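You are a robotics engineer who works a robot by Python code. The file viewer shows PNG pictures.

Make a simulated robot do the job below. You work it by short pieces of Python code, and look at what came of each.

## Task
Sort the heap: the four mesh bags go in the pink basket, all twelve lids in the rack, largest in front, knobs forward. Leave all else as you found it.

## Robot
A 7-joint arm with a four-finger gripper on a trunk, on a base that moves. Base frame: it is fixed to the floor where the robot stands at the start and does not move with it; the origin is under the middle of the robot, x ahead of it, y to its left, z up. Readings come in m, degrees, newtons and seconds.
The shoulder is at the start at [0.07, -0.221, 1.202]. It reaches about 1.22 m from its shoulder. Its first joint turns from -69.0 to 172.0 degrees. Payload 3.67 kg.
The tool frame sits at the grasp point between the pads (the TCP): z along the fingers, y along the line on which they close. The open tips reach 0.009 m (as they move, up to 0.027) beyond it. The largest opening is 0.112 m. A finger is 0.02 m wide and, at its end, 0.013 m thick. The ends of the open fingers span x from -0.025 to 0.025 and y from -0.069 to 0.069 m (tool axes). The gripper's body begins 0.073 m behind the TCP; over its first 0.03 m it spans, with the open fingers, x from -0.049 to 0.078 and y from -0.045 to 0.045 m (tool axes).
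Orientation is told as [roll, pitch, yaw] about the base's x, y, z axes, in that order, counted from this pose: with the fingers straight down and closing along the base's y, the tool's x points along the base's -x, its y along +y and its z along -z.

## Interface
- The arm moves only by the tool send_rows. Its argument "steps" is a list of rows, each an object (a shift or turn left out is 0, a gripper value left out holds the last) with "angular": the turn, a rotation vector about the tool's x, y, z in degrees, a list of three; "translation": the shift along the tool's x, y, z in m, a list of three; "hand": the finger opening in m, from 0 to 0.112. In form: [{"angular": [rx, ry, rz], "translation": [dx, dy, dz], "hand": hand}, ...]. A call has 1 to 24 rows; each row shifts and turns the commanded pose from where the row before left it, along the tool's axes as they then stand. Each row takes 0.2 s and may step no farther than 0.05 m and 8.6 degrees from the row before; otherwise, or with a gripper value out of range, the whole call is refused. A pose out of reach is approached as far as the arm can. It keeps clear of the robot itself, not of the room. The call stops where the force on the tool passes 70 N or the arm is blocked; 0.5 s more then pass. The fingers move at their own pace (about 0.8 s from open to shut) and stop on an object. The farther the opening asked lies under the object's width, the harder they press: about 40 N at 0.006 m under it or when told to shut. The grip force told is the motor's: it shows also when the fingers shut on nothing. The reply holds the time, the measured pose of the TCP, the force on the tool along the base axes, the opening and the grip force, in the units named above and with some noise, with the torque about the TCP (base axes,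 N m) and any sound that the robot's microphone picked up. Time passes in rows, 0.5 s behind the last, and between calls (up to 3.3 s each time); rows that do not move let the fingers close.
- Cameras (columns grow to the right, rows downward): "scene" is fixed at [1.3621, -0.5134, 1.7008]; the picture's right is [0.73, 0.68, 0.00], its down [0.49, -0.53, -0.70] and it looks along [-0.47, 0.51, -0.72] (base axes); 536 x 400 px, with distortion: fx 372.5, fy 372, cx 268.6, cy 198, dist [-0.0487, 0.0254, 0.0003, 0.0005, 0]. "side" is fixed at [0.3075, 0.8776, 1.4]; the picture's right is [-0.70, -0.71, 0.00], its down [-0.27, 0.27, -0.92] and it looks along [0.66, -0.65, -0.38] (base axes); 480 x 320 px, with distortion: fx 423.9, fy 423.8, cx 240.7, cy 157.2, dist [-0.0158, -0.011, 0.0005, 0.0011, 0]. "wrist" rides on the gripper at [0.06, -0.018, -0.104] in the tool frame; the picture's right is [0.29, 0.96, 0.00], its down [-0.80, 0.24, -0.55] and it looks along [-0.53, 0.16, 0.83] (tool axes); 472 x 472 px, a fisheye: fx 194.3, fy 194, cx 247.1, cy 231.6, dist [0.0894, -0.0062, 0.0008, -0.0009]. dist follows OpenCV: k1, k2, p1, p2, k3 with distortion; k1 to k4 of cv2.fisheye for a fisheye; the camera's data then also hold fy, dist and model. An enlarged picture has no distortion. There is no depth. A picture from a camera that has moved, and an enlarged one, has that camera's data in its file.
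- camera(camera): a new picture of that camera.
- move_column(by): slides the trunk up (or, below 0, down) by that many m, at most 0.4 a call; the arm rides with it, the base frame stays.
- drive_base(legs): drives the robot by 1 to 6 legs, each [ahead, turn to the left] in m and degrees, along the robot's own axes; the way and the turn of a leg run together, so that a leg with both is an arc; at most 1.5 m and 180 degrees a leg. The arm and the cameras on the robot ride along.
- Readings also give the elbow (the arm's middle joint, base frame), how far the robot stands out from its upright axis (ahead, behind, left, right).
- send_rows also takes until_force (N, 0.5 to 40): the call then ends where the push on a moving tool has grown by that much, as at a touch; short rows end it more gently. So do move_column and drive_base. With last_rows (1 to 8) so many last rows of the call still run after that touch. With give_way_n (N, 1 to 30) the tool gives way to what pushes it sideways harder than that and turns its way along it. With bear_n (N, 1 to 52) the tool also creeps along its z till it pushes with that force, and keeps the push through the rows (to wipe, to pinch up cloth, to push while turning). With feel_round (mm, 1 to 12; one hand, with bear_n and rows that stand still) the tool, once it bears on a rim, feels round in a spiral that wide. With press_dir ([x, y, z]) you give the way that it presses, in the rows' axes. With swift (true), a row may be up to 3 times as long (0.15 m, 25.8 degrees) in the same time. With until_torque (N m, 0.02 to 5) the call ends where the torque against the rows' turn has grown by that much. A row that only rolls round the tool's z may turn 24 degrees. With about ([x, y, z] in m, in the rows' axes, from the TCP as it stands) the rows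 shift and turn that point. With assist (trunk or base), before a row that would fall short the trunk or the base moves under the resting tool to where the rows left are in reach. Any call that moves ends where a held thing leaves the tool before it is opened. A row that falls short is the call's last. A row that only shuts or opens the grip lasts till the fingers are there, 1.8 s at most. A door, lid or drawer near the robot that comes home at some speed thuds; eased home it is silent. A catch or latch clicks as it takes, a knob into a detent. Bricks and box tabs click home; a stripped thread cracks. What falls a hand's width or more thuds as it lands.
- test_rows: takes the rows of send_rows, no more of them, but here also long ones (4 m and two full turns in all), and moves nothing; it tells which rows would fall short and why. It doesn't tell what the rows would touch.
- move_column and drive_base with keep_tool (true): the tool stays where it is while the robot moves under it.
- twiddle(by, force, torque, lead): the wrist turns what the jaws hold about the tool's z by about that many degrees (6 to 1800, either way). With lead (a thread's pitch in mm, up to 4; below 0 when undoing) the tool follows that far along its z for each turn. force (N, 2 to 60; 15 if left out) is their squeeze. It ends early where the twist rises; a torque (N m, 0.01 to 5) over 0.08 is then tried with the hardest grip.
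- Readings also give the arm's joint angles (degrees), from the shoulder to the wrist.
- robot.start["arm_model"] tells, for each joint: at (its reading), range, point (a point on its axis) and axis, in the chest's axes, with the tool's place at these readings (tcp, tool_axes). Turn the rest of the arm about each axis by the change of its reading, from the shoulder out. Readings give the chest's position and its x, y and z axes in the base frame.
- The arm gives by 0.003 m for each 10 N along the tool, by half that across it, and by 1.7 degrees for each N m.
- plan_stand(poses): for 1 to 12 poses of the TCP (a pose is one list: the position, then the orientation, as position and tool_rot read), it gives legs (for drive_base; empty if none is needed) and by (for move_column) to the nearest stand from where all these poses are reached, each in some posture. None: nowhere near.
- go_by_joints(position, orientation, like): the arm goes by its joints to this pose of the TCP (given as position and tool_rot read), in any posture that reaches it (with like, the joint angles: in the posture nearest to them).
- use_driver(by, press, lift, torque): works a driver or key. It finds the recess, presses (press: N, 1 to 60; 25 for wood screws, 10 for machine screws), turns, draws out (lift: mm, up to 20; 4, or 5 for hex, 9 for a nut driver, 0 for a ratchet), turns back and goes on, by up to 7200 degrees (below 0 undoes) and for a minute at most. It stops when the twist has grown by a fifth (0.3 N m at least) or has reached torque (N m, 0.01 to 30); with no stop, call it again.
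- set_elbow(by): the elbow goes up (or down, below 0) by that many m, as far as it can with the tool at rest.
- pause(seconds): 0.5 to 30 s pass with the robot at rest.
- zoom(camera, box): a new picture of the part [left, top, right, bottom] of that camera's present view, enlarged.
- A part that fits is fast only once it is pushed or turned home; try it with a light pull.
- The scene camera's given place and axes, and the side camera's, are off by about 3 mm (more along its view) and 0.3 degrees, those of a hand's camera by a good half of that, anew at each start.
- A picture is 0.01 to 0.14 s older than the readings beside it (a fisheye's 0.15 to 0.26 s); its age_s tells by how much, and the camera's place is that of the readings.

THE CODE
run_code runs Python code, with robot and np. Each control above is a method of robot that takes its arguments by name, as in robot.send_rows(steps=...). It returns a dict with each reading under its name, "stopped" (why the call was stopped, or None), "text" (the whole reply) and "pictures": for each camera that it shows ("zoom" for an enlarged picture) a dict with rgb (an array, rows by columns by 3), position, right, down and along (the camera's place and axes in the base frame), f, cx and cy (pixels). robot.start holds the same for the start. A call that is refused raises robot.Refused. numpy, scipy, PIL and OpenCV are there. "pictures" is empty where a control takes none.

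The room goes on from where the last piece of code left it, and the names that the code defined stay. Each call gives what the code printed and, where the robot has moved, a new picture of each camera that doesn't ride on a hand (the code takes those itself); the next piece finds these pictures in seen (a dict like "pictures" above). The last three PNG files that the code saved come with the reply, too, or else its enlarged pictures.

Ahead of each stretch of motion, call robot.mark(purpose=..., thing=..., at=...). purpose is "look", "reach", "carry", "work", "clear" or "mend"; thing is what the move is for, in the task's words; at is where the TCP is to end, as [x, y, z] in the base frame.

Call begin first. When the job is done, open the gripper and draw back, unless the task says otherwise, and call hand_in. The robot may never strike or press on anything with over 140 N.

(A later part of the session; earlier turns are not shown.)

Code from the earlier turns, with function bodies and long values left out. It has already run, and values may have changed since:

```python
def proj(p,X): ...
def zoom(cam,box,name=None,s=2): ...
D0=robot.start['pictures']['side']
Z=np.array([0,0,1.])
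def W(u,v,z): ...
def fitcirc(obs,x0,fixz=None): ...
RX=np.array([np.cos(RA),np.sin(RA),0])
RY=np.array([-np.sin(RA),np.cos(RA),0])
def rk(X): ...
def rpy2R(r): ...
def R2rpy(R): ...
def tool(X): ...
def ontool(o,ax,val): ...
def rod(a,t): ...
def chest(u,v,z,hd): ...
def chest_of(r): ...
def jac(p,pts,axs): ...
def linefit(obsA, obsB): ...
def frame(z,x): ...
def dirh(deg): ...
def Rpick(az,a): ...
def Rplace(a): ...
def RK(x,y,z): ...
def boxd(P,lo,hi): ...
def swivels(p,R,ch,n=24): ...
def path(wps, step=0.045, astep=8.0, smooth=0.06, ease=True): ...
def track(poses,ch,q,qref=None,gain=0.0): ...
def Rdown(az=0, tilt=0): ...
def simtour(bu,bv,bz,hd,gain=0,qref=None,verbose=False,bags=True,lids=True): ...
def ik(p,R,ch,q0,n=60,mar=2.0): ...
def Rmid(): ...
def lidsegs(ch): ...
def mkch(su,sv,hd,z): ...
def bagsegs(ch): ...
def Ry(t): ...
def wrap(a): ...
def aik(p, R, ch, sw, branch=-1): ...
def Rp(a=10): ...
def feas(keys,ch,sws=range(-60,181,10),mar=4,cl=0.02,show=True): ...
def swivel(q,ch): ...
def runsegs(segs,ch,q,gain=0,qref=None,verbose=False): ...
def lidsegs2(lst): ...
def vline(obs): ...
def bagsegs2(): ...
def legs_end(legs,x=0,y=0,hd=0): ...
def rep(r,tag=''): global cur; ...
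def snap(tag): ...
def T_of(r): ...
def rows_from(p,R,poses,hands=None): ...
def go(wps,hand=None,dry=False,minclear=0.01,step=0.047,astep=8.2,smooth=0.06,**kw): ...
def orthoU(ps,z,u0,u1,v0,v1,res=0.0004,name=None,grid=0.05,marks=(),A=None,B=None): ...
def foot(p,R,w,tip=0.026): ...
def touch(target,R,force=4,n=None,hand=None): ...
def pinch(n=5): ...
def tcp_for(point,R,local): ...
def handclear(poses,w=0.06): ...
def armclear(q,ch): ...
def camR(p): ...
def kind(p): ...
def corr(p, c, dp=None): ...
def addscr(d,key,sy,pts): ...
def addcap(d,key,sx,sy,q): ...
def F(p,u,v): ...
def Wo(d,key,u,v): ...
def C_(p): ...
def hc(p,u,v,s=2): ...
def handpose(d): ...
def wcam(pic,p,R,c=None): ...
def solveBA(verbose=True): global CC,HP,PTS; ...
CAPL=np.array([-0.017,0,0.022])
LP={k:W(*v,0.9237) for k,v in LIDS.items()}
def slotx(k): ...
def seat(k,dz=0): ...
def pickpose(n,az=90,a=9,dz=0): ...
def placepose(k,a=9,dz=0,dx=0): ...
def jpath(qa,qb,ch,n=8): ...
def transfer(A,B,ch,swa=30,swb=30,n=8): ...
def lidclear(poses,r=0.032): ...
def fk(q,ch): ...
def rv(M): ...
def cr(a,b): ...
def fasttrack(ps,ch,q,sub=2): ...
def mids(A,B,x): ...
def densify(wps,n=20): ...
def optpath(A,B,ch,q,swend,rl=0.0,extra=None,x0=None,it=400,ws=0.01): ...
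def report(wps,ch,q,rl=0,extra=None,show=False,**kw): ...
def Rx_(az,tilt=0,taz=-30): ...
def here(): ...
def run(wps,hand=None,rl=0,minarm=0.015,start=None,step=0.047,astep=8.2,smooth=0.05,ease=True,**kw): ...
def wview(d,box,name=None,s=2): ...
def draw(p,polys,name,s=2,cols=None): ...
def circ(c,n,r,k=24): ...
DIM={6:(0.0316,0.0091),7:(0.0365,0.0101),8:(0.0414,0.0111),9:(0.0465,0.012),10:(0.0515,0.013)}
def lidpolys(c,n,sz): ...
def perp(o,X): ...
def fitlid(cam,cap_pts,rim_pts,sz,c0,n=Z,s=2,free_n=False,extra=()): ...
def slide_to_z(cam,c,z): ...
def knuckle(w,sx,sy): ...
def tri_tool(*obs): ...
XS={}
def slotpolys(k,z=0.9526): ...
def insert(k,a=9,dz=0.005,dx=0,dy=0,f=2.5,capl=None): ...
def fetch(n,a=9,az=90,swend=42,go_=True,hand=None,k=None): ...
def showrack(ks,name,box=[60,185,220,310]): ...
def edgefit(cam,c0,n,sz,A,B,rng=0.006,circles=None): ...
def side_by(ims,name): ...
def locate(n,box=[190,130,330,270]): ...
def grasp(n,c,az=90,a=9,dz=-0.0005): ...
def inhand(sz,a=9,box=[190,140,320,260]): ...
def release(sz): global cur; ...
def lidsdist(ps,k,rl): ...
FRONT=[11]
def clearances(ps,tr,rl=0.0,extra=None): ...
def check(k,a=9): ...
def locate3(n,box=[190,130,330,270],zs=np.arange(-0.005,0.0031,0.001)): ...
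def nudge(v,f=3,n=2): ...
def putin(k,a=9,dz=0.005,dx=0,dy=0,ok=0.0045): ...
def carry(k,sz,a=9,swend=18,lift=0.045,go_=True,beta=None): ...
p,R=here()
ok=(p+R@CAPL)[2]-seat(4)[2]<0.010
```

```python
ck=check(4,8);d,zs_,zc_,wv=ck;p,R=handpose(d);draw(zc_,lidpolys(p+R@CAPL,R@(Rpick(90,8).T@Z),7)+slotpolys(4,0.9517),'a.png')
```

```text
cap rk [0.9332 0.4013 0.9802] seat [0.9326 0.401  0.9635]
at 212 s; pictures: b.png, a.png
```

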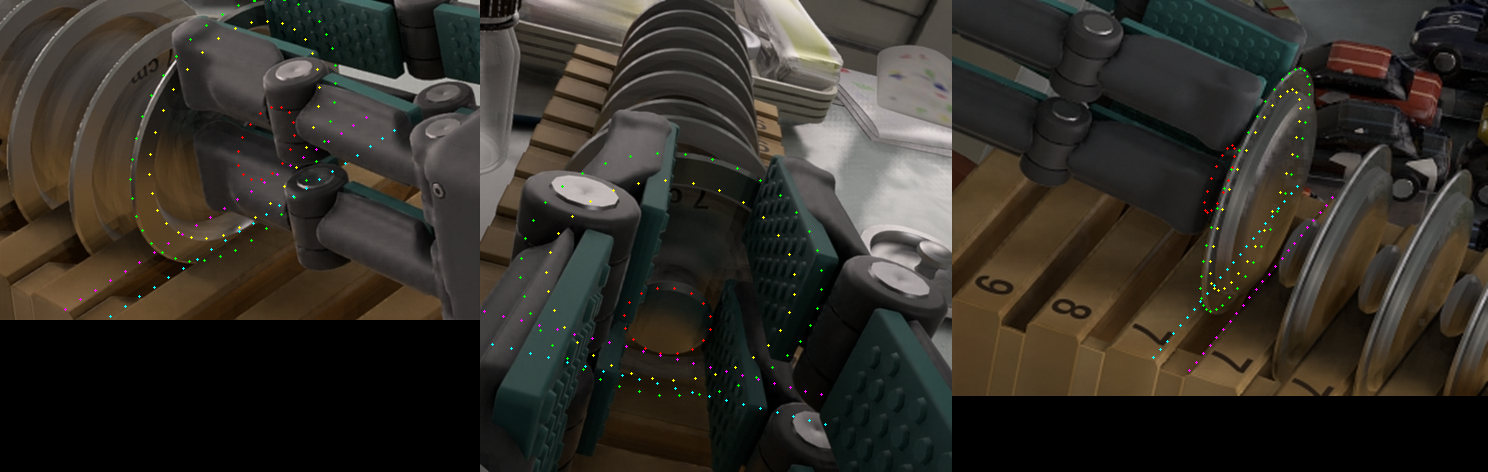

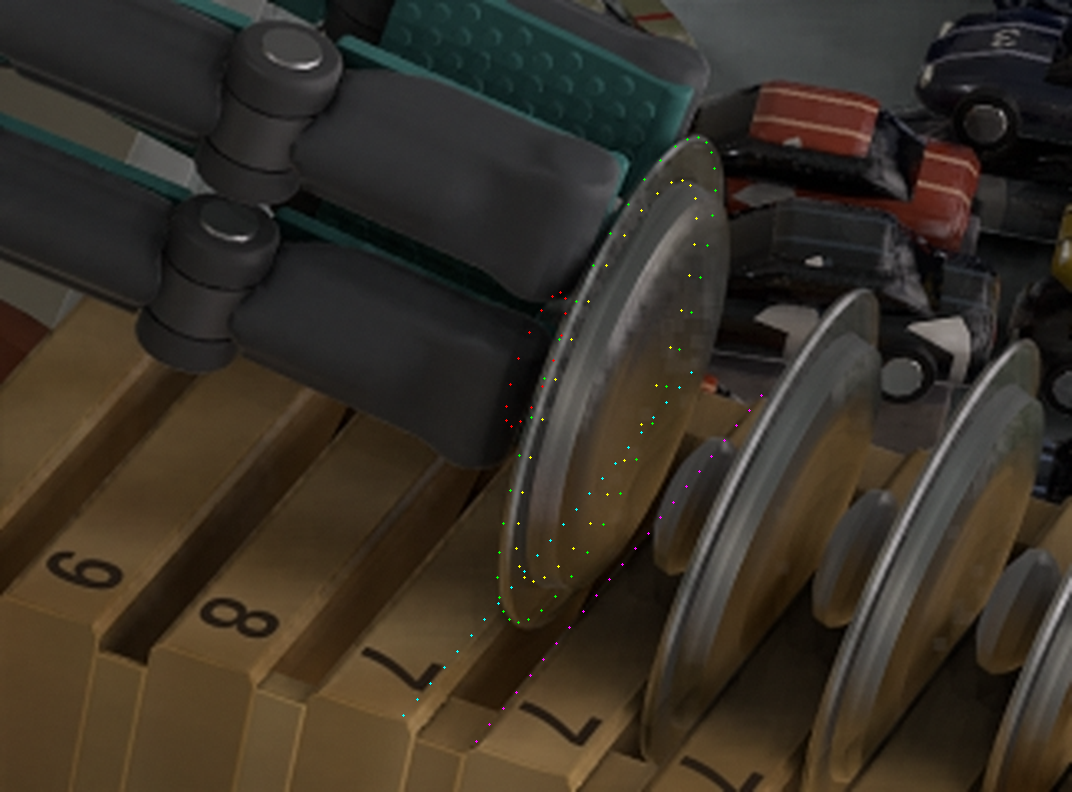

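```python
p,R=here();ps=[(p-RX*0.0013+Z*0.0003,R),(p-RX*0.0013,R),(p-RX*0.0013-Z*0.005,R),(p-RX*0.0013-Z*0.011,R)]
r=robot.send_rows(steps=rows_from(p,R,ps),until_force=4);rep(r)
p,R=here();print(rk(p+R@CAPL)-rk(seat(4)));ok=(p+R@CAPL)[2]-seat(4)[2]<0.010
if ok:
    release(7);FRONT[0]=4;XS['r']=XS['r']*0.7
    r=fetch('L8',a=5,az=55,k=4,swend=30)
    c8,im=locate('L8',[170,110,350,290]);z_=C_(zoom('side',[125,170,190,232]));im2=draw(z_,lidpolys(LP['L8'],Z,8),None,1)
    im3,zr=showrack([6,5,4],None,[65,190,190,283]);side_by([im,im2,im3.resize((600,400))],'a.png')
```

```text
stop: None uvz [0.9776 0.1927 0.9886] xyz [0.8342, 0.5449, 0.9886] rot [2.1, 82.1, -168.5] F [1.7, 0.6, -1.1] M [0.03, -0.04, 0.07] w 0.0207 gf 39.3
    q [149.2  -2.7  61.2 123.2  46.7  72.9 134.4] sw 26 ('rack', 0.115) chest [0.2104, 0.3372, 0.9015] [0.2092, 0.3365, -3.1] []
[-0.0015  0.0003  0.0051]
released w 0.0403 F [0.3, 0.3, 0.1]
20 rows end [133. -10.  37.  54. -24. -85. 136.] sw [26, 37, 53, 50, 44, 32, 22] 21 marg [ 18.  13.  84.  12. 115.  30.  34.] dq 13.0 arm 0.063 hand [0.02  0.035 0.028 0.034 0.028 0.011] 0.028
 stop: None uvz [1.1562 0.0025 0.9663] xyz [1.0711, 0.4354, 0.9663] rot [-0.1, -4.8, -103.3] F [0.2, 0.1, -0.1] M [0.02, 0.01, -0.01] w 0.0424 gf 0.1
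    q [133.3 -10.3  36.   55.  -22.8 -84.5 136.3] sw 20 ('upper', 0.084) chest [0.2104, 0.337, 0.901] [0.2092, 0.3365, -3.0] []
    20 rows; pred [133. -10.  37.  54. -24. -85. 136.] miss mm [-1.1 -2.4  0.2] deg [ 0.26  0.01 -0.35]
locate L8 (np.float64(1.8), np.float64(0.7)) 1.73
at 219 s; pictures: scene, side, a.png
```

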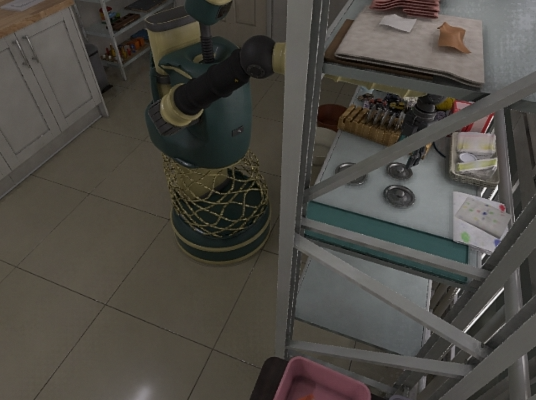

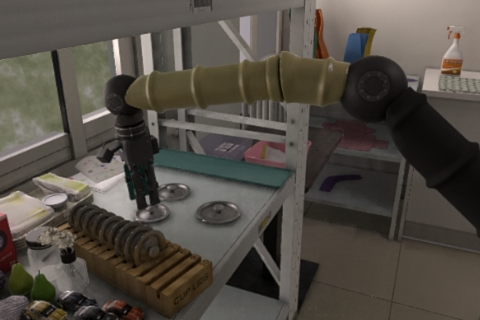

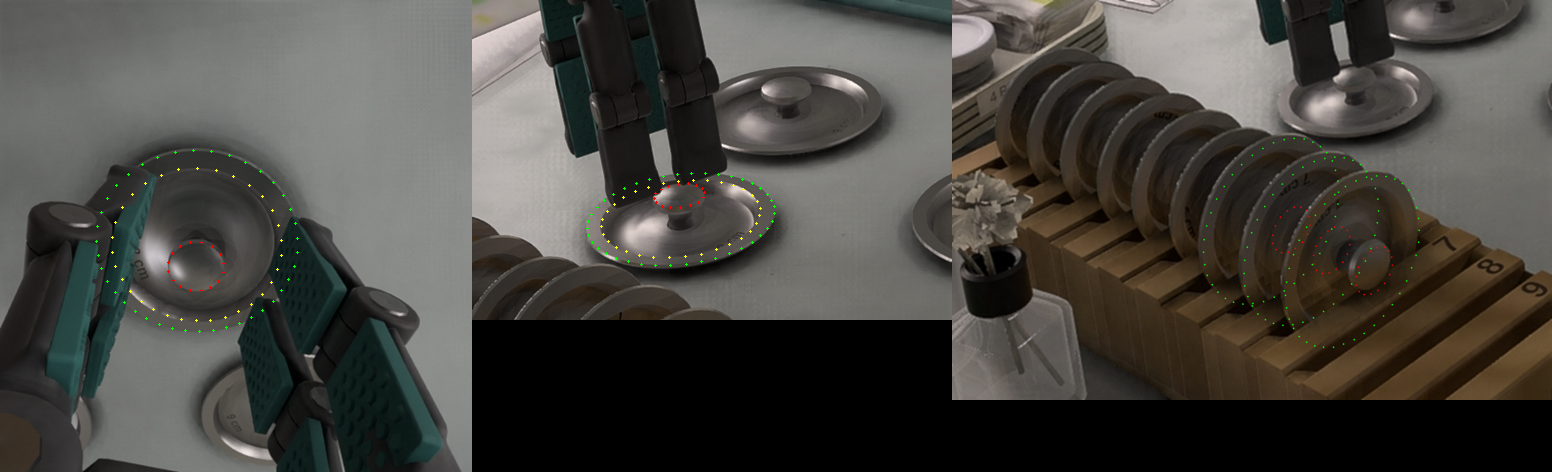

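```python
r=grasp('L8',c8-dirh(55)*0.0012,az=55,a=5)
inhand(8,5).save('a.png')
assert 0.020<r['gripper_width']<0.025
XS['c']=XS['c']*0.7
r=carry(3,8,a=5,swend=22);ck=check(3,5)
```

```text
grasp stop: None uvz [1.1597 0.0043 0.9371] xyz [1.0737, 0.4384, 0.9371] rot [-0.2, -5.2, -102.8] F [0.1, 0.3, 0.0] M [0.0, 0.05, 0.01] w 0.0223 gf 25.1
    q [132.1 -10.8  35.2  56.1 -22.8 -82.6 136.1] sw 20 ('upper', 0.101) chest [0.2104, 0.3371, 0.901] [0.2092, 0.3365, -3.1] []
   miss [ 0.7  1.2 -0.5]
19 rows end [158.  -5.  59. 125.  49.  69. 140.] sw [20, 29, 39, 47, 51, 28, 17] 17 marg [ 11.  12.  88.  11. 115.  30.  32.] dq 14.0 arm 0.039 hand [0.    0.025 0.032 0.024 0.018 0.008] 0.024
 stop: None uvz [0.9513 0.1971 1.0189] xyz [0.8082, 0.5391, 1.0189] rot [0.5, 85.2, -170.0] F [-0.8, 0.4, 1.0] M [0.01, 0.01, 0.0] w 0.0223 gf 38.9
    q [152.9  -1.9  62.8 125.5  47.6  74.7 135.4] sw 24 ('rack', 0.148) chest [0.21, 0.3372, 0.9015] [0.2091, 0.3365, -3.1] []
    19 rows; pred [158.  -5.  59. 125.  49.  69. 140.] miss mm [-1.8 -1.1 -1. ] deg [-0.   -0.23  0.08]
cap rk [0.9057 0.4002 1.0001] seat [0.9076 0.401  0.9635]
at 224 s; pictures: scene, side, a.png, b.png
```

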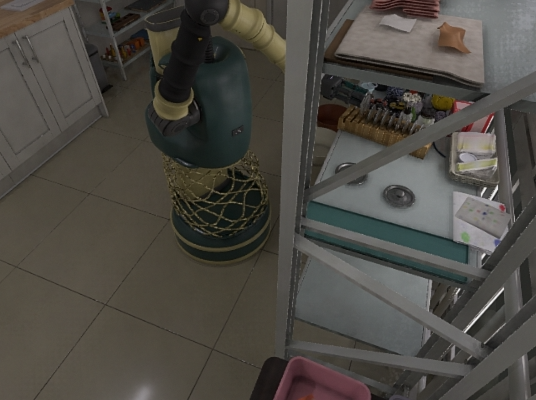

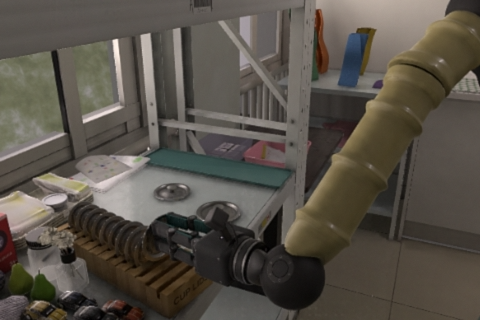

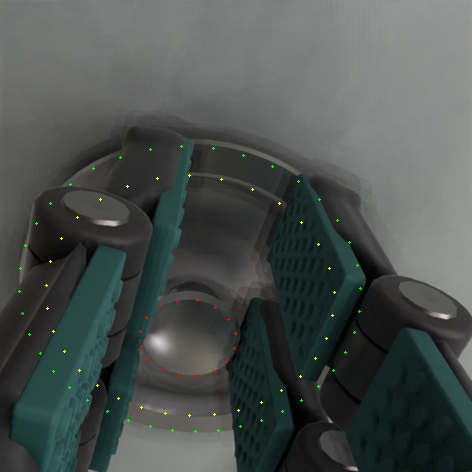

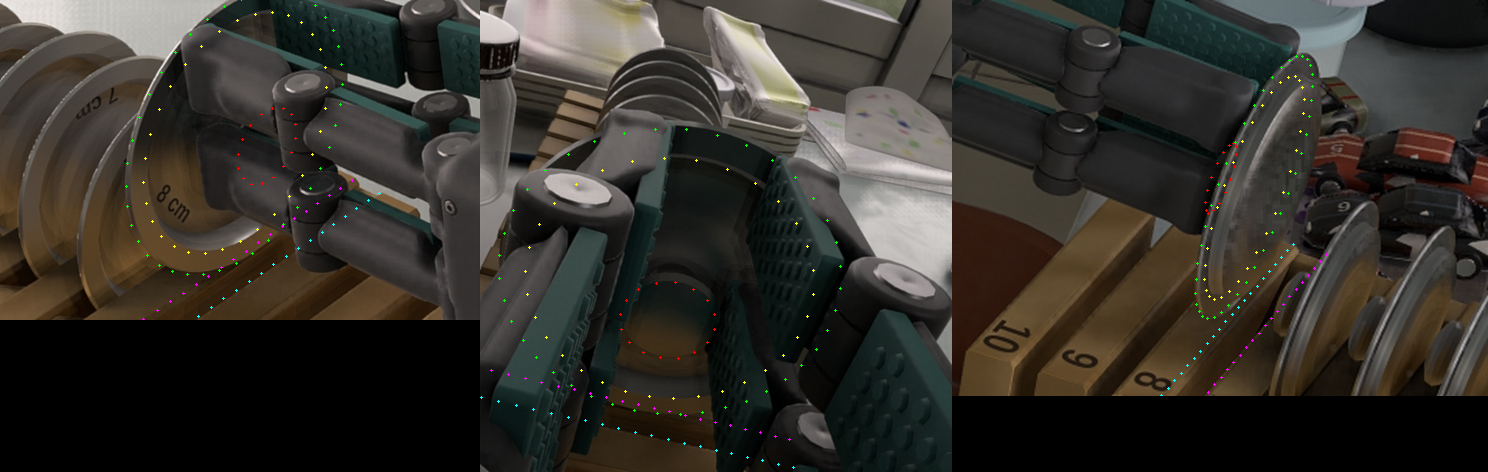

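```python
ok=putin(3,a=5,dz=0.005,dx=-0.0011)
def next9():
    global r,c9
    FRONT[0]=3
    r=fetch('L9',a=5,az=60,k=3,swend=30)
    c9,im=locate('L9',[160,100,360,300]);z_=C_(zoom('side',[140,160,205,215]));im2=draw(z_,lidpolys(LP['L9'],Z,9),None,1)
    im3,zr=showrack([5,4,3],None,[65,190,200,290]);side_by([im,im2,im3.resize((600,400))],'a.png')
if ok: next9()
```

```text
stop: stopped in row 4: the force on the tool changed by as much as was asked; the commanded pose now lies on the row's line, as far along as the tool got uvz [0.9538 0.1974 0.9875] xyz [0.8104, 0.5403, 0.9875] rot [-0.4, 85.0, -171.0] F [2.1, -0.5, -1.0] M [0.01, -0.08, 0.11] w 0.0223 gf 39.0
    q [150.5  -3.7  61.7 126.1  45.5  76.8 138. ] sw 25 ('rack', 0.134) chest [0.2105, 0.3371, 0.9014] [0.2092, 0.3365, -3.1] []
    4 rows; pred [151.  -4.  61. 126.  46.  77. 138.] miss mm [ 1.9  0.4 -0.3] deg [ 0.   -0.01 -0.03]
cap - seat mm [0.8 0.1 4.7]
released w 0.0423 F [0.0, 0.0, -0.7]
19 rows end [130.  -6.  32.  50. -25. -86. 124.] sw [24, 38, 57, 48, 40, 29, 22] 22 marg [ 16.  17.  84.  10. 116.  28.  35.] dq 14.0 arm 0.061 hand [0.019 0.03  0.024 0.038 0.029 0.011] 0.024
 stop: None uvz [ 1.1686 -0.1087  0.9655] xyz [1.1242, 0.337, 0.9655] rot [-0.1, -5.2, -98.2] F [-0.5, 0.2, 0.6] M [0.0, -0.02, 0.02] w 0.044 gf 0.0
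    q [130.1  -6.5  30.8  50.  -23.6 -86.1 123.4] sw 20 ('upper', 0.096) chest [0.2108, 0.3374, 0.9013] [0.2092, 0.3365, -3.0] []
    19 rows; pred [130.  -6.  32.  50. -25. -86. 124.] miss mm [-0.4 -2.6 -0.8] deg [-0.17  0.16 -0.23]
locate L9 (np.float64(1.4), np.float64(-0.8)) 1.51
at 232 s; pictures: scene, side, a.png
```

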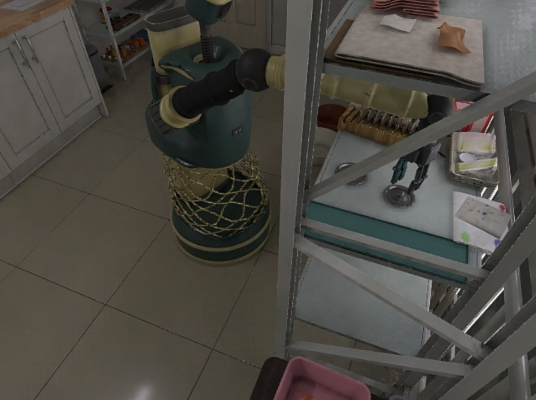

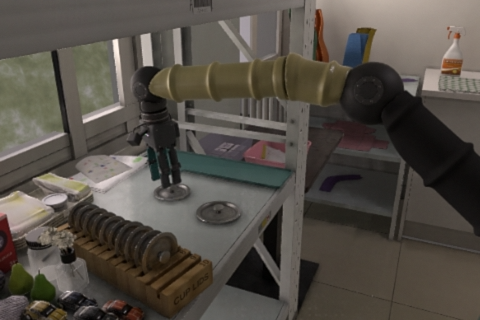

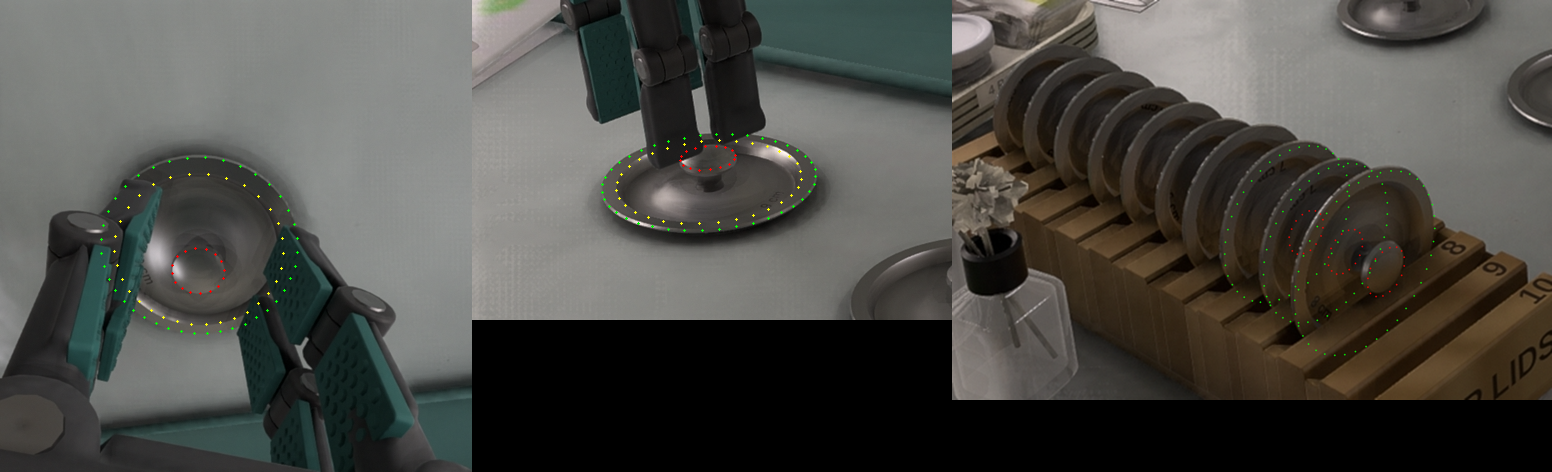

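```python
r=grasp('L9',c9-dirh(60)*0.0002,az=60,a=5)
inhand(9,5).save('a.png')
assert 0.021<r['gripper_width']<0.027
r=carry(2,9,a=5,swend=22);ck=check(2,5)
```

```text
grasp stop: None uvz [ 1.1718 -0.1068  0.9365] xyz [1.1265, 0.34, 0.9365] rot [-0.2, -5.0, -97.9] F [-0.5, -0.7, -0.2] M [0.02, 0.02, -0.01] w 0.0245 gf 25.9
    q [129.3  -6.6  30.2  51.8 -23.5 -83.4 123.5] sw 20 ('upper', 0.11) chest [0.2109, 0.3375, 0.9013] [0.2092, 0.3365, -3.0] []
   miss [ 0.7  1.4 -0.5]
19 rows end [159.  -3.  62. 128.  51.  71. 139.] sw [20, 30, 40, 49, 54, 29, 18] 18 marg [ 10.  16.  85.  10. 113.  29.  33.] dq 14.0 arm 0.039 hand [0.    0.025 0.033 0.023 0.017 0.007] 0.022
 stop: None uvz [0.9276 0.2039 1.023 ] xyz [0.7837, 0.5366, 1.023] rot [-1.1, 85.2, -171.6] F [0.7, 0.3, 0.1] M [-0.01, 0.0, 0.0] w 0.0245 gf 39.2
    q [150.2   0.4  67.2 127.6  48.2  79.6 132.6] sw 29 ('clutter', 0.167) chest [0.2108, 0.3375, 0.901] [0.2092, 0.3365, -3.0] []
    19 rows; pred [159.  -3.  62. 128.  51.  71. 139.] miss mm [-1.4 -0.  -1. ] deg [ 0.1  -0.21  0.09]
cap rk [0.8813 0.4013 1.0043] seat [0.8826 0.401  0.9635]
at 238 s; pictures: scene, side, a.png, b.png
```

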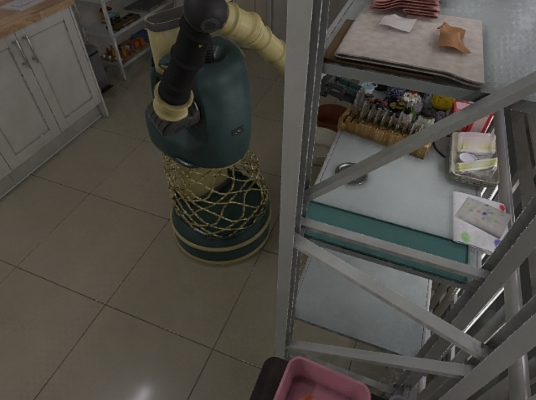

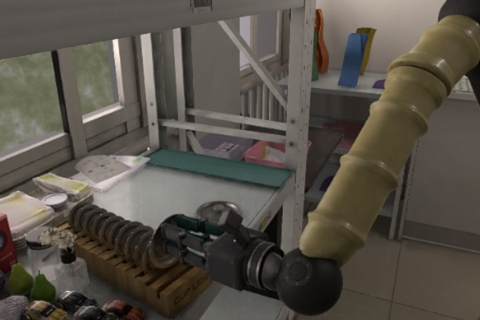

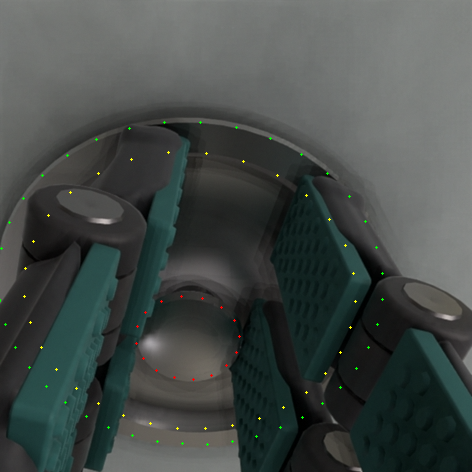

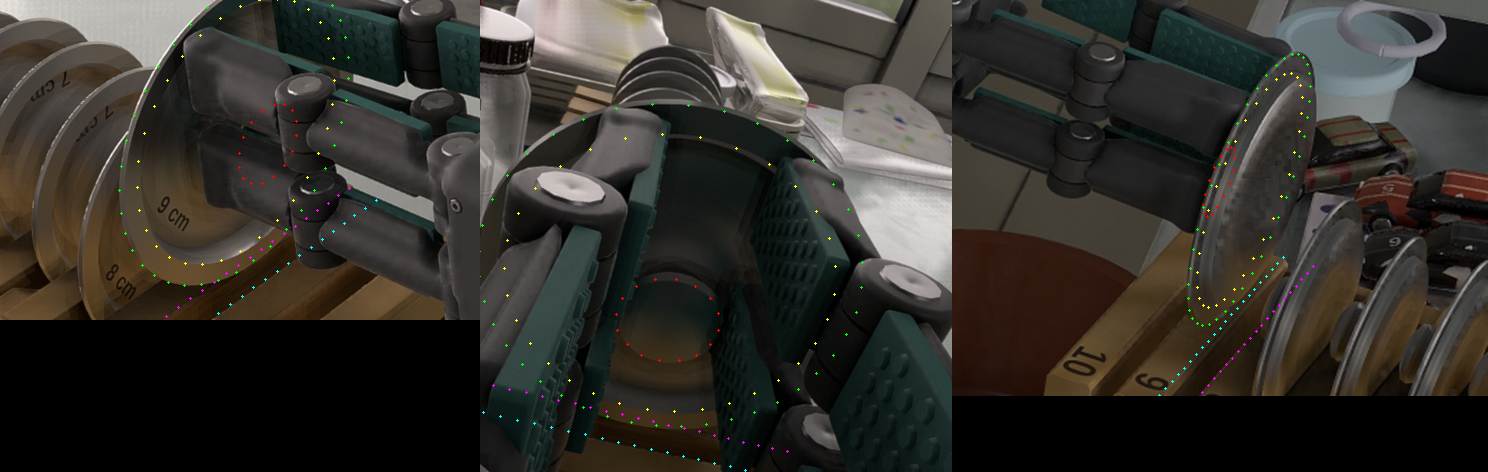

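```python
ok=putin(2,a=5,dz=0.005,dx=-0.0005)
def next10():
    global r,c10
    FRONT[0]=2
    r=fetch('L10',a=5,az=65,k=2,swend=32)
    c10,im=locate('L10',[150,90,370,310]);z_=C_(zoom('side',[185,180,255,235]));im2=draw(z_,lidpolys(LP['L10'],Z,10),None,1)
    im3,zr=showrack([4,3,2],None,[65,190,210,300]);side_by([im,im2,im3.resize((600,400))],'a.png')
if ok: next10()
```

```text
stop: stopped in row 3: the force on the tool changed by as much as was asked; the commanded pose now lies on the row's line, as far along as the tool got uvz [0.9302 0.2037 1.0151] xyz [0.7862, 0.5373, 1.0151] rot [-1.3, 85.1, -171.9] F [1.1, 0.2, -0.2] M [0.02, -0.02, -0.03] w 0.0245 gf 39.1
    q [149.5  -0.2  66.8 127.8  47.4  80.2 133.4] sw 29 ('clutter', 0.166) chest [0.211, 0.3376, 0.901] [0.2092, 0.3365, -3.0] []
    5 rows; pred [148.  -2.  66. 129.  46.  82. 136.] miss mm [ 0.7  0.8 27. ] deg [ 0.13 -0.13  0.05]
cap - seat mm [ 0.4  0.7 32. ]
NOT IN
at 240 s; pictures: scene, side
```

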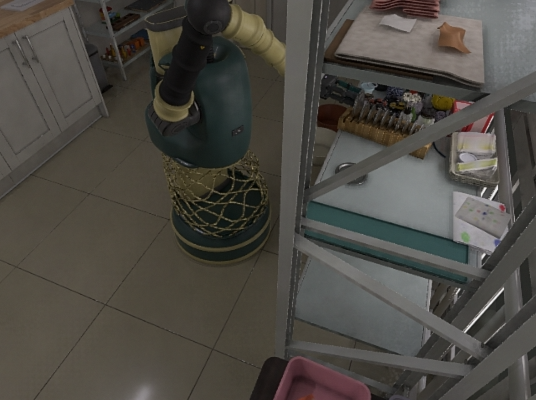

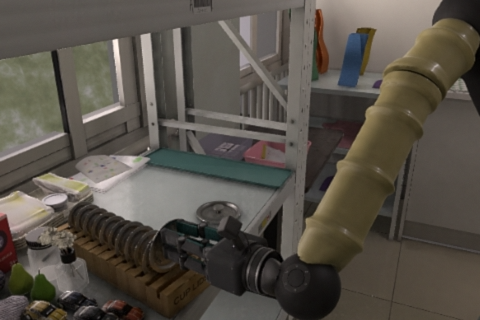

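```python
ck=check(2,5);d,zs_,zc_,wv=ck;p,R=handpose(d);pol=lidpolys(p+R@CAPL,R@(Rpick(90,5).T@Z),9)+slotpolys(2,0.9497)
u=proj(C_(D0),RK(slotx(2),0.41,0.952))[0];z2=C_(zoom('side',[int(u[0]-24),int(u[1]-18),int(u[0]+24),int(u[1]+14)]));draw(z2,pol,'a.png')
```

```text
cap rk [0.883  0.4017 0.9955] seat [0.8826 0.401  0.9635]
at 240 s; pictures: b.png, a.png
```

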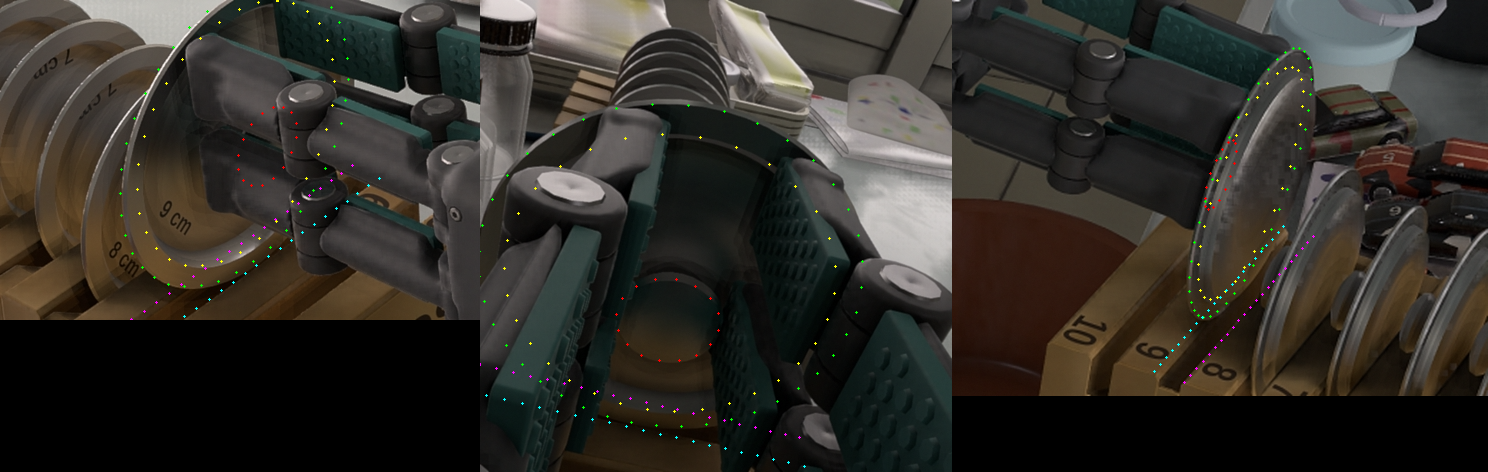

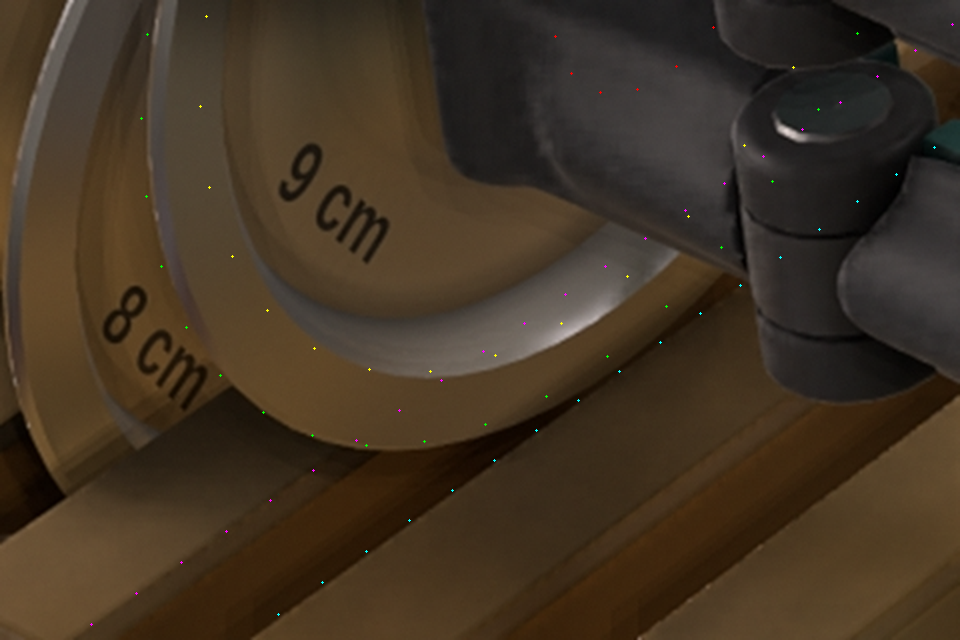

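```python
robot.mark(purpose='carry',thing='lid, 9 cm',at=placepose(2,5,dz=0.005)[0].tolist())
p,R=here();s_=RX*0.001;ps=[(p+s_+Z*0.0003,R),(p+s_-Z*0.005,R),(p+s_*0.7-Z*0.012,R),(p+s_*0.6-Z*0.02,R),(p+s_*0.6-Z*0.027,R)]
r=robot.send_rows(steps=rows_from(p,R,ps),until_force=4);rep(r)
p,R=here();print(rk(p+R@CAPL)-rk(seat(2)));ok=(p+R@CAPL)[2]-seat(2)[2]<0.010
if ok:
    release(9);next10()
```

```text
stop: None uvz [0.9312 0.2039 0.9853] xyz [0.787, 0.5379, 0.9853] rot [0.2, 85.5, -170.2] F [2.1, 0.6, 0.0] M [0.01, -0.15, 0.1] w 0.0245 gf 39.2
    q [147.6  -1.9  65.5 128.7  45.1  82.2 136. ] sw 29 ('board', 0.157) chest [0.211, 0.3375, 0.901] [0.2092, 0.3365, -3.1] []
[0.002  0.001  0.0036]
released w 0.0444 F [-0.2, -1.7, -0.1]
21 rows end [147.   4.  37.  85. -27. -73. 130.] sw [29, 37, 54, 57, 54, 40, 28] 24 marg [ 19.  23.  79.  10. 116.  33.  38.] dq 13.0 arm 0.056 hand [0.017 0.029 0.025 0.034 0.029 0.011] 0.025
 stop: None uvz [ 1.0134 -0.0592  0.9674] xyz [0.9618, 0.3247, 0.9674] rot [0.2, -5.1, -92.9] F [0.4, -0.2, -0.4] M [0.01, -0.01, -0.02] w 0.0463 gf 0.1
    q [146.3   3.9  37.4  85.1 -28.2 -73.6 130.6] sw 24 ('upper', 0.067) chest [0.2096, 0.3376, 0.9008] [0.2092, 0.3365, -3.1] []
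    21 rows; pred [147.   4.  37.  85. -27. -73. 130.] miss mm [ 0.3 -0.7  2.2] deg [-0.16 -0.17  0.09]
locate L10 (np.float64(0.9), np.float64(-0.2)) 1.47
at 247 s; pictures: scene, side, a.png
```

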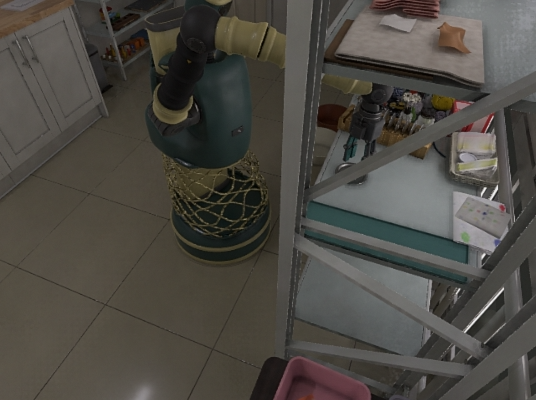

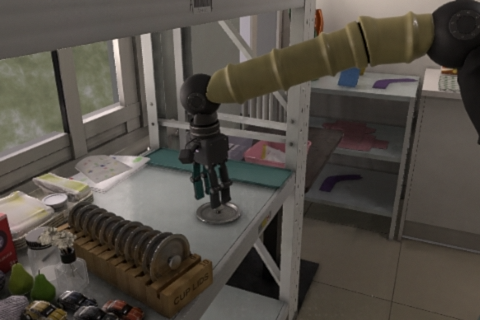

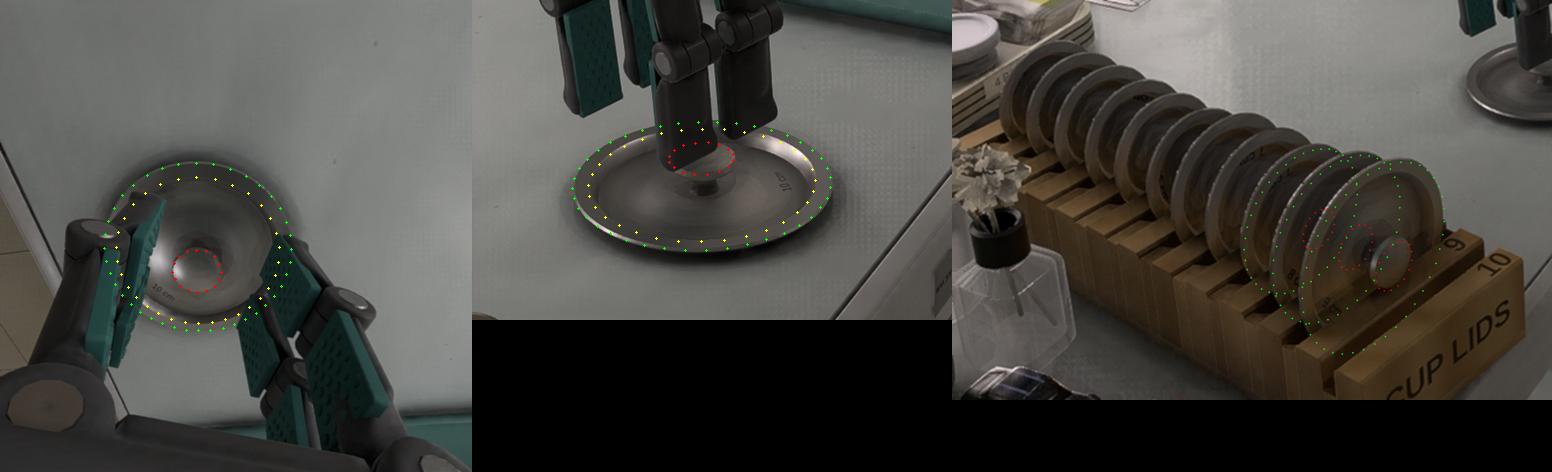

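```python
c10[2]=0.9173
r=grasp('L10',c10-dirh(65)*0.0005,az=65,a=5)
inhand(10,5).save('a.png')
assert 0.023<r['gripper_width']<0.029
r=carry(1,10,a=5,beta=4.2,swend=22);ck=check(1,5)
d,zs_,zc_,wv=ck;p,R=handpose(d);pol=lidpolys(p+R@CAPL,R@(Rpick(90,5).T@Z),10)+slotpolys(1,0.9489);draw(zc_,pol,'c.png')
```

```text
grasp stop: None uvz [ 1.014  -0.0606  0.9361] xyz [0.9629, 0.3237, 0.9361] rot [-0.2, -4.8, -92.9] F [0.2, -1.1, 0.8] M [0.04, 0.04, 0.0] w 0.0264 gf 24.0
    q [145.2   3.5  36.4  86.9 -28.1 -70.6 130.8] sw 24 ('upper', 0.087) chest [0.2097, 0.3376, 0.9008] [0.2092, 0.3365, -3.1] []
   miss [ 0.8 -0.4 -1.1]
20 rows end [160.  -3.  64. 130.  52.  74. 139.] sw [24, 36, 48, 56, 60, 36, 18] 18 marg [  9.  20.  83.   8. 112.  41.  33.] dq 14.0 arm 0.04 hand [0.    0.025 0.035 0.024 0.017 0.006] 0.024
 stop: None uvz [0.9037 0.2095 1.0253] xyz [0.7594, 0.5328, 1.0253] rot [1.7, 86.0, -169.2] F [-0.2, 0.8, 0.1] M [-0.04, 0.0, 0.02] w 0.0264 gf 38.9
    q [150.6   0.5  69.5 129.6  49.3  82.7 132.8] sw 29 ('clutter', 0.187) chest [0.2111, 0.3368, 0.9016] [0.2091, 0.3365, -3.1] []
    20 rows; pred [160.  -3.  64. 130.  52.  74. 139.] miss mm [-0.6  0.8 -1.7] deg [-0.11 -0.26 -0.17]
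cap rk [0.8572 0.4018 1.0078] seat [0.8576 0.401  0.9635]
at 252 s; pictures: scene, side, a.png, b.png, c.png
```

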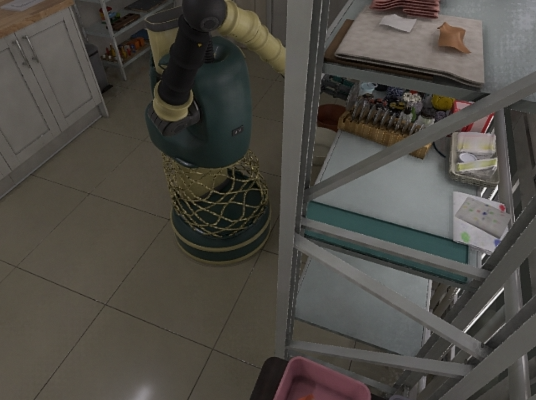

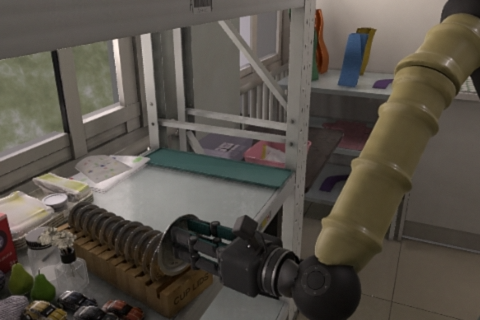

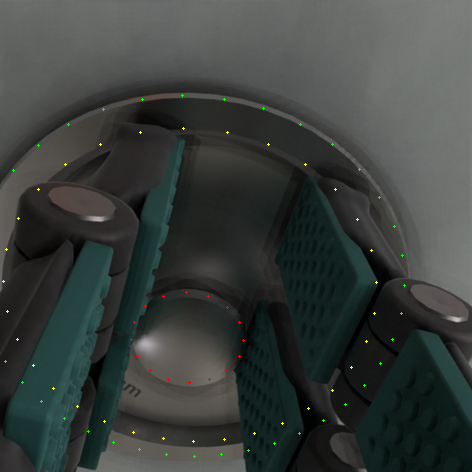

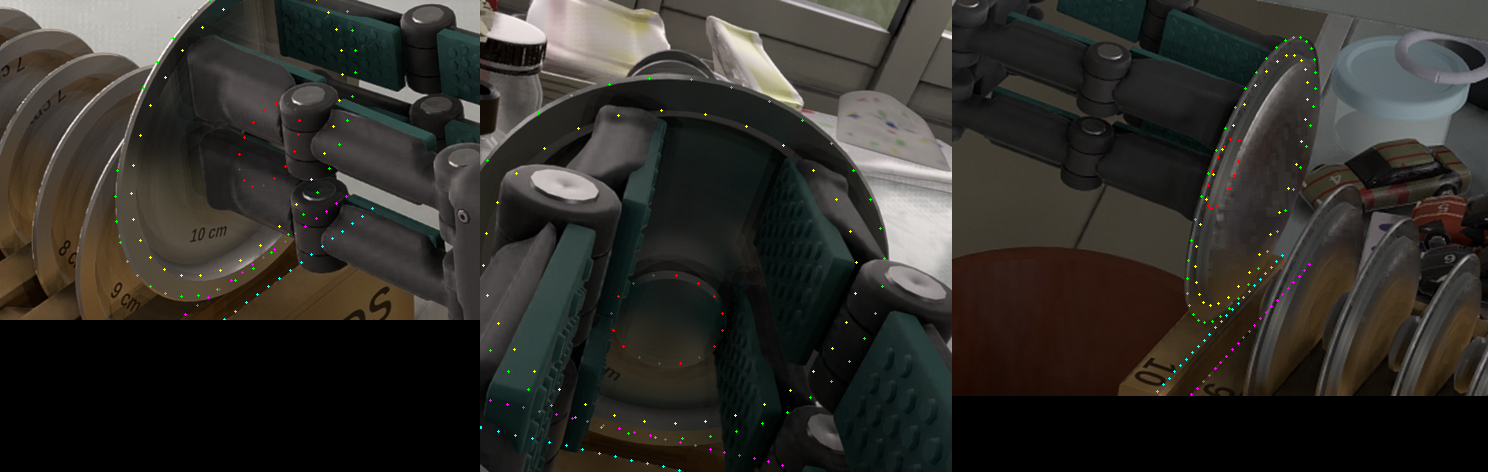

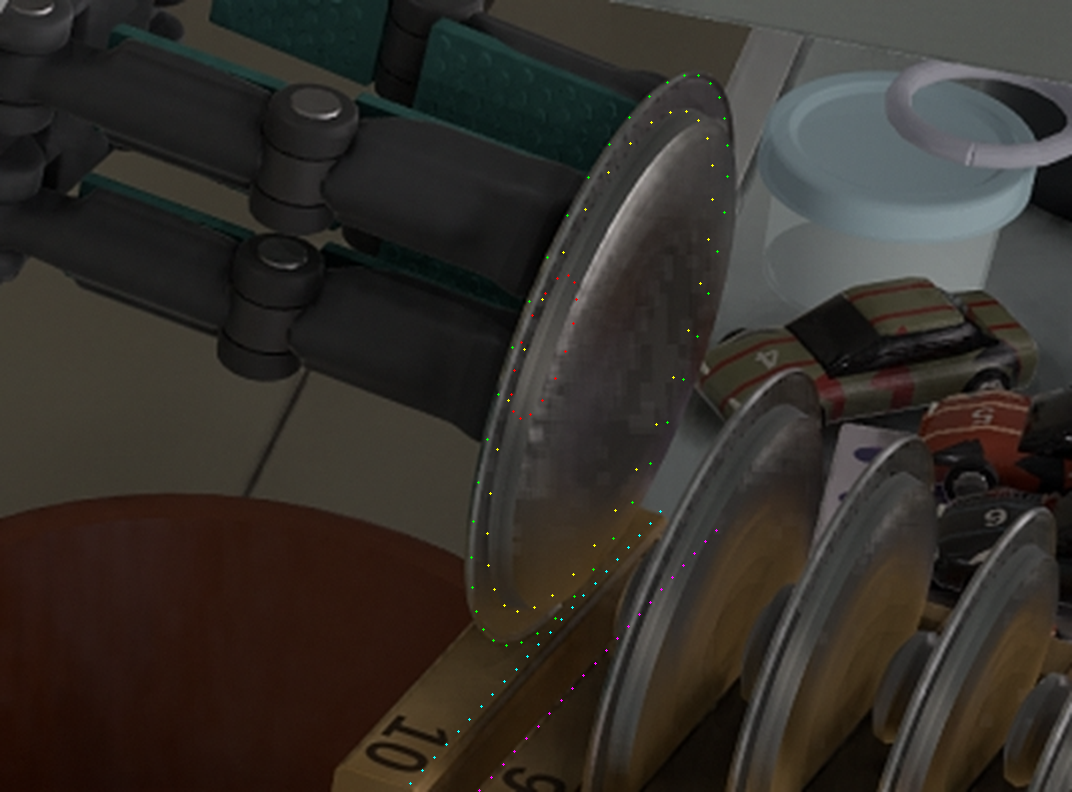

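```python
ok=putin(1,a=4.2,dz=0.0045,dx=0.0003)
d=snap('rel1');wv=wview(d,[150,90,360,300]);im=draw(wv,lidpolys(seat(1),-RX,10),None,1);im2,zr=showrack([1],None,[110,210,260,320]);side_by([im,im2.resize((720,480))],'a.png')
```

```text
stop: stopped in row 3: the force on the tool changed by as much as was asked; the commanded pose now lies on the row's line, as far along as the tool got uvz [0.9053 0.2093 1.0184] xyz [0.761, 0.5332, 1.0184] rot [1.9, 85.9, -169.0] F [0.4, 0.5, 0.5] M [0.01, -0.07, 0.04] w 0.0264 gf 38.6
    q [149.9   0.   69.1 129.9  48.6  83.2 133.5] sw 29 ('clutter', 0.186) chest [0.2112, 0.3371, 0.9016] [0.2092, 0.3365, -3.1] []
    5 rows; pred [148.  -2.  67. 131.  47.  85. 137.] miss mm [ 0.2  1.  31.4] deg [-0.05 -0.15 -0.2 ]
cap - seat mm [ 0.7  0.9 36. ]
NOT IN
at 254 s; pictures: scene, side, a.png
```

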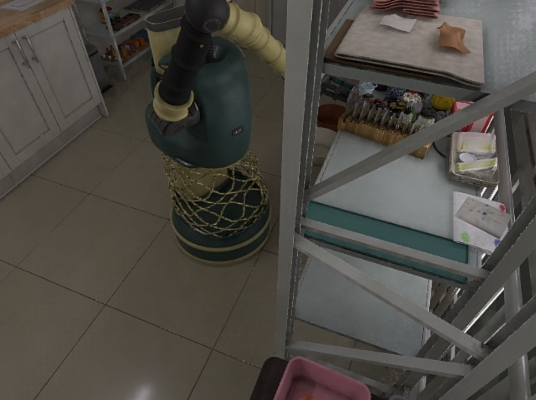

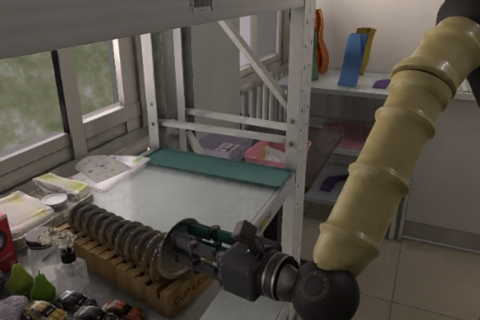

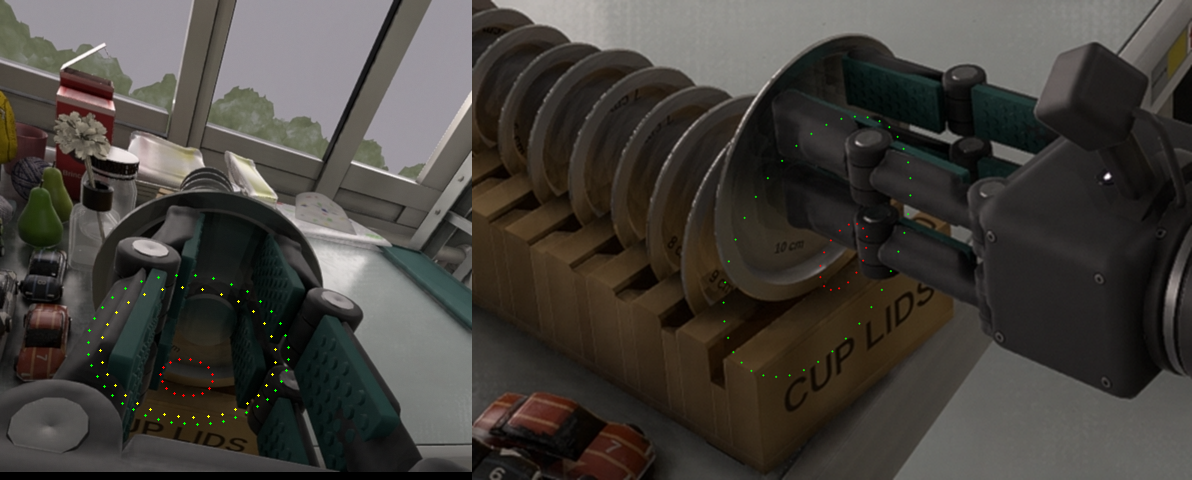

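```python
robot.mark(purpose='carry',thing='lid, 10 cm',at=placepose(1,4.2,dz=0.005)[0].tolist())
p,R=here();s_=RX*0.001;ps=[(p+s_+Z*0.0003,R),(p+s_-Z*0.005,R),(p+s_*0.7-Z*0.013,R),(p+s_*0.6-Z*0.022,R),(p+s_*0.6-Z*0.031,R)]
r=robot.send_rows(steps=rows_from(p,R,ps),until_force=4);rep(r)
p,R=here();d=(p+R@CAPL)-seat(1);print(d@RX,d@RY,d[2])
print(r['text'])
check(1,4.2)
```

```text
stop: stopped in row 4: the force on the tool changed by as much as was asked; the commanded pose now lies on the row's line, as far along as the tool got uvz [0.9046 0.2099 1.0036] xyz [0.7601, 0.5335, 1.0036] rot [1.9, 85.9, -168.5] F [1.1, -0.8, -0.9] M [0.03, -0.06, 0.07] w 0.0264 gf 38.9
    q [148.9  -0.7  68.4 130.4  47.2  84.  134.8] sw 29 ('rack', 0.185) chest [0.2111, 0.337, 0.9016] [0.2092, 0.3365, -3.0] []
0.0009113998769487903 0.0008639333693518763 0.02136974213046594
t: 255.4
position: [0.7601, 0.5335, 1.0036]
tool_rot: [1.9, 85.9, -168.5]
force: [1.1, -0.8, -0.9]
moment: [0.03, -0.06, 0.07]
gripper_width: 0.0264
gripper_force: 38.9
joint angles: [148.9, -0.7, 68.4, 130.4, 47.2, 84.0, 134.8]
elbow: [0.5553, 0.1389, 1.341]
joints allow a turn about the tool's z of: [80.0, -320.0]
trunk travel left (down, up): [-0.35, 0.49]
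robot x, y, heading: [0.2092, 0.3365, -3.0]
stands out: [0.574, 0.28, 0.3, 0.3]
chest position: [0.2111, 0.337, 0.9016]
chest axes: [[0.9986, -0.0532, -0.0003], [0.0532, 0.9986, 0.0], [0.0003, 0.0, 1.0]]
stopped in row 4: the force on the tool changed by as much as was asked; the commanded pose now lies on the row's line, as far along as the tool got
cap rk [0.8585 0.4019 0.9849] seat [0.8576 0.401  0.9635]
at 255 s; pictures: scene, side, b.png
```

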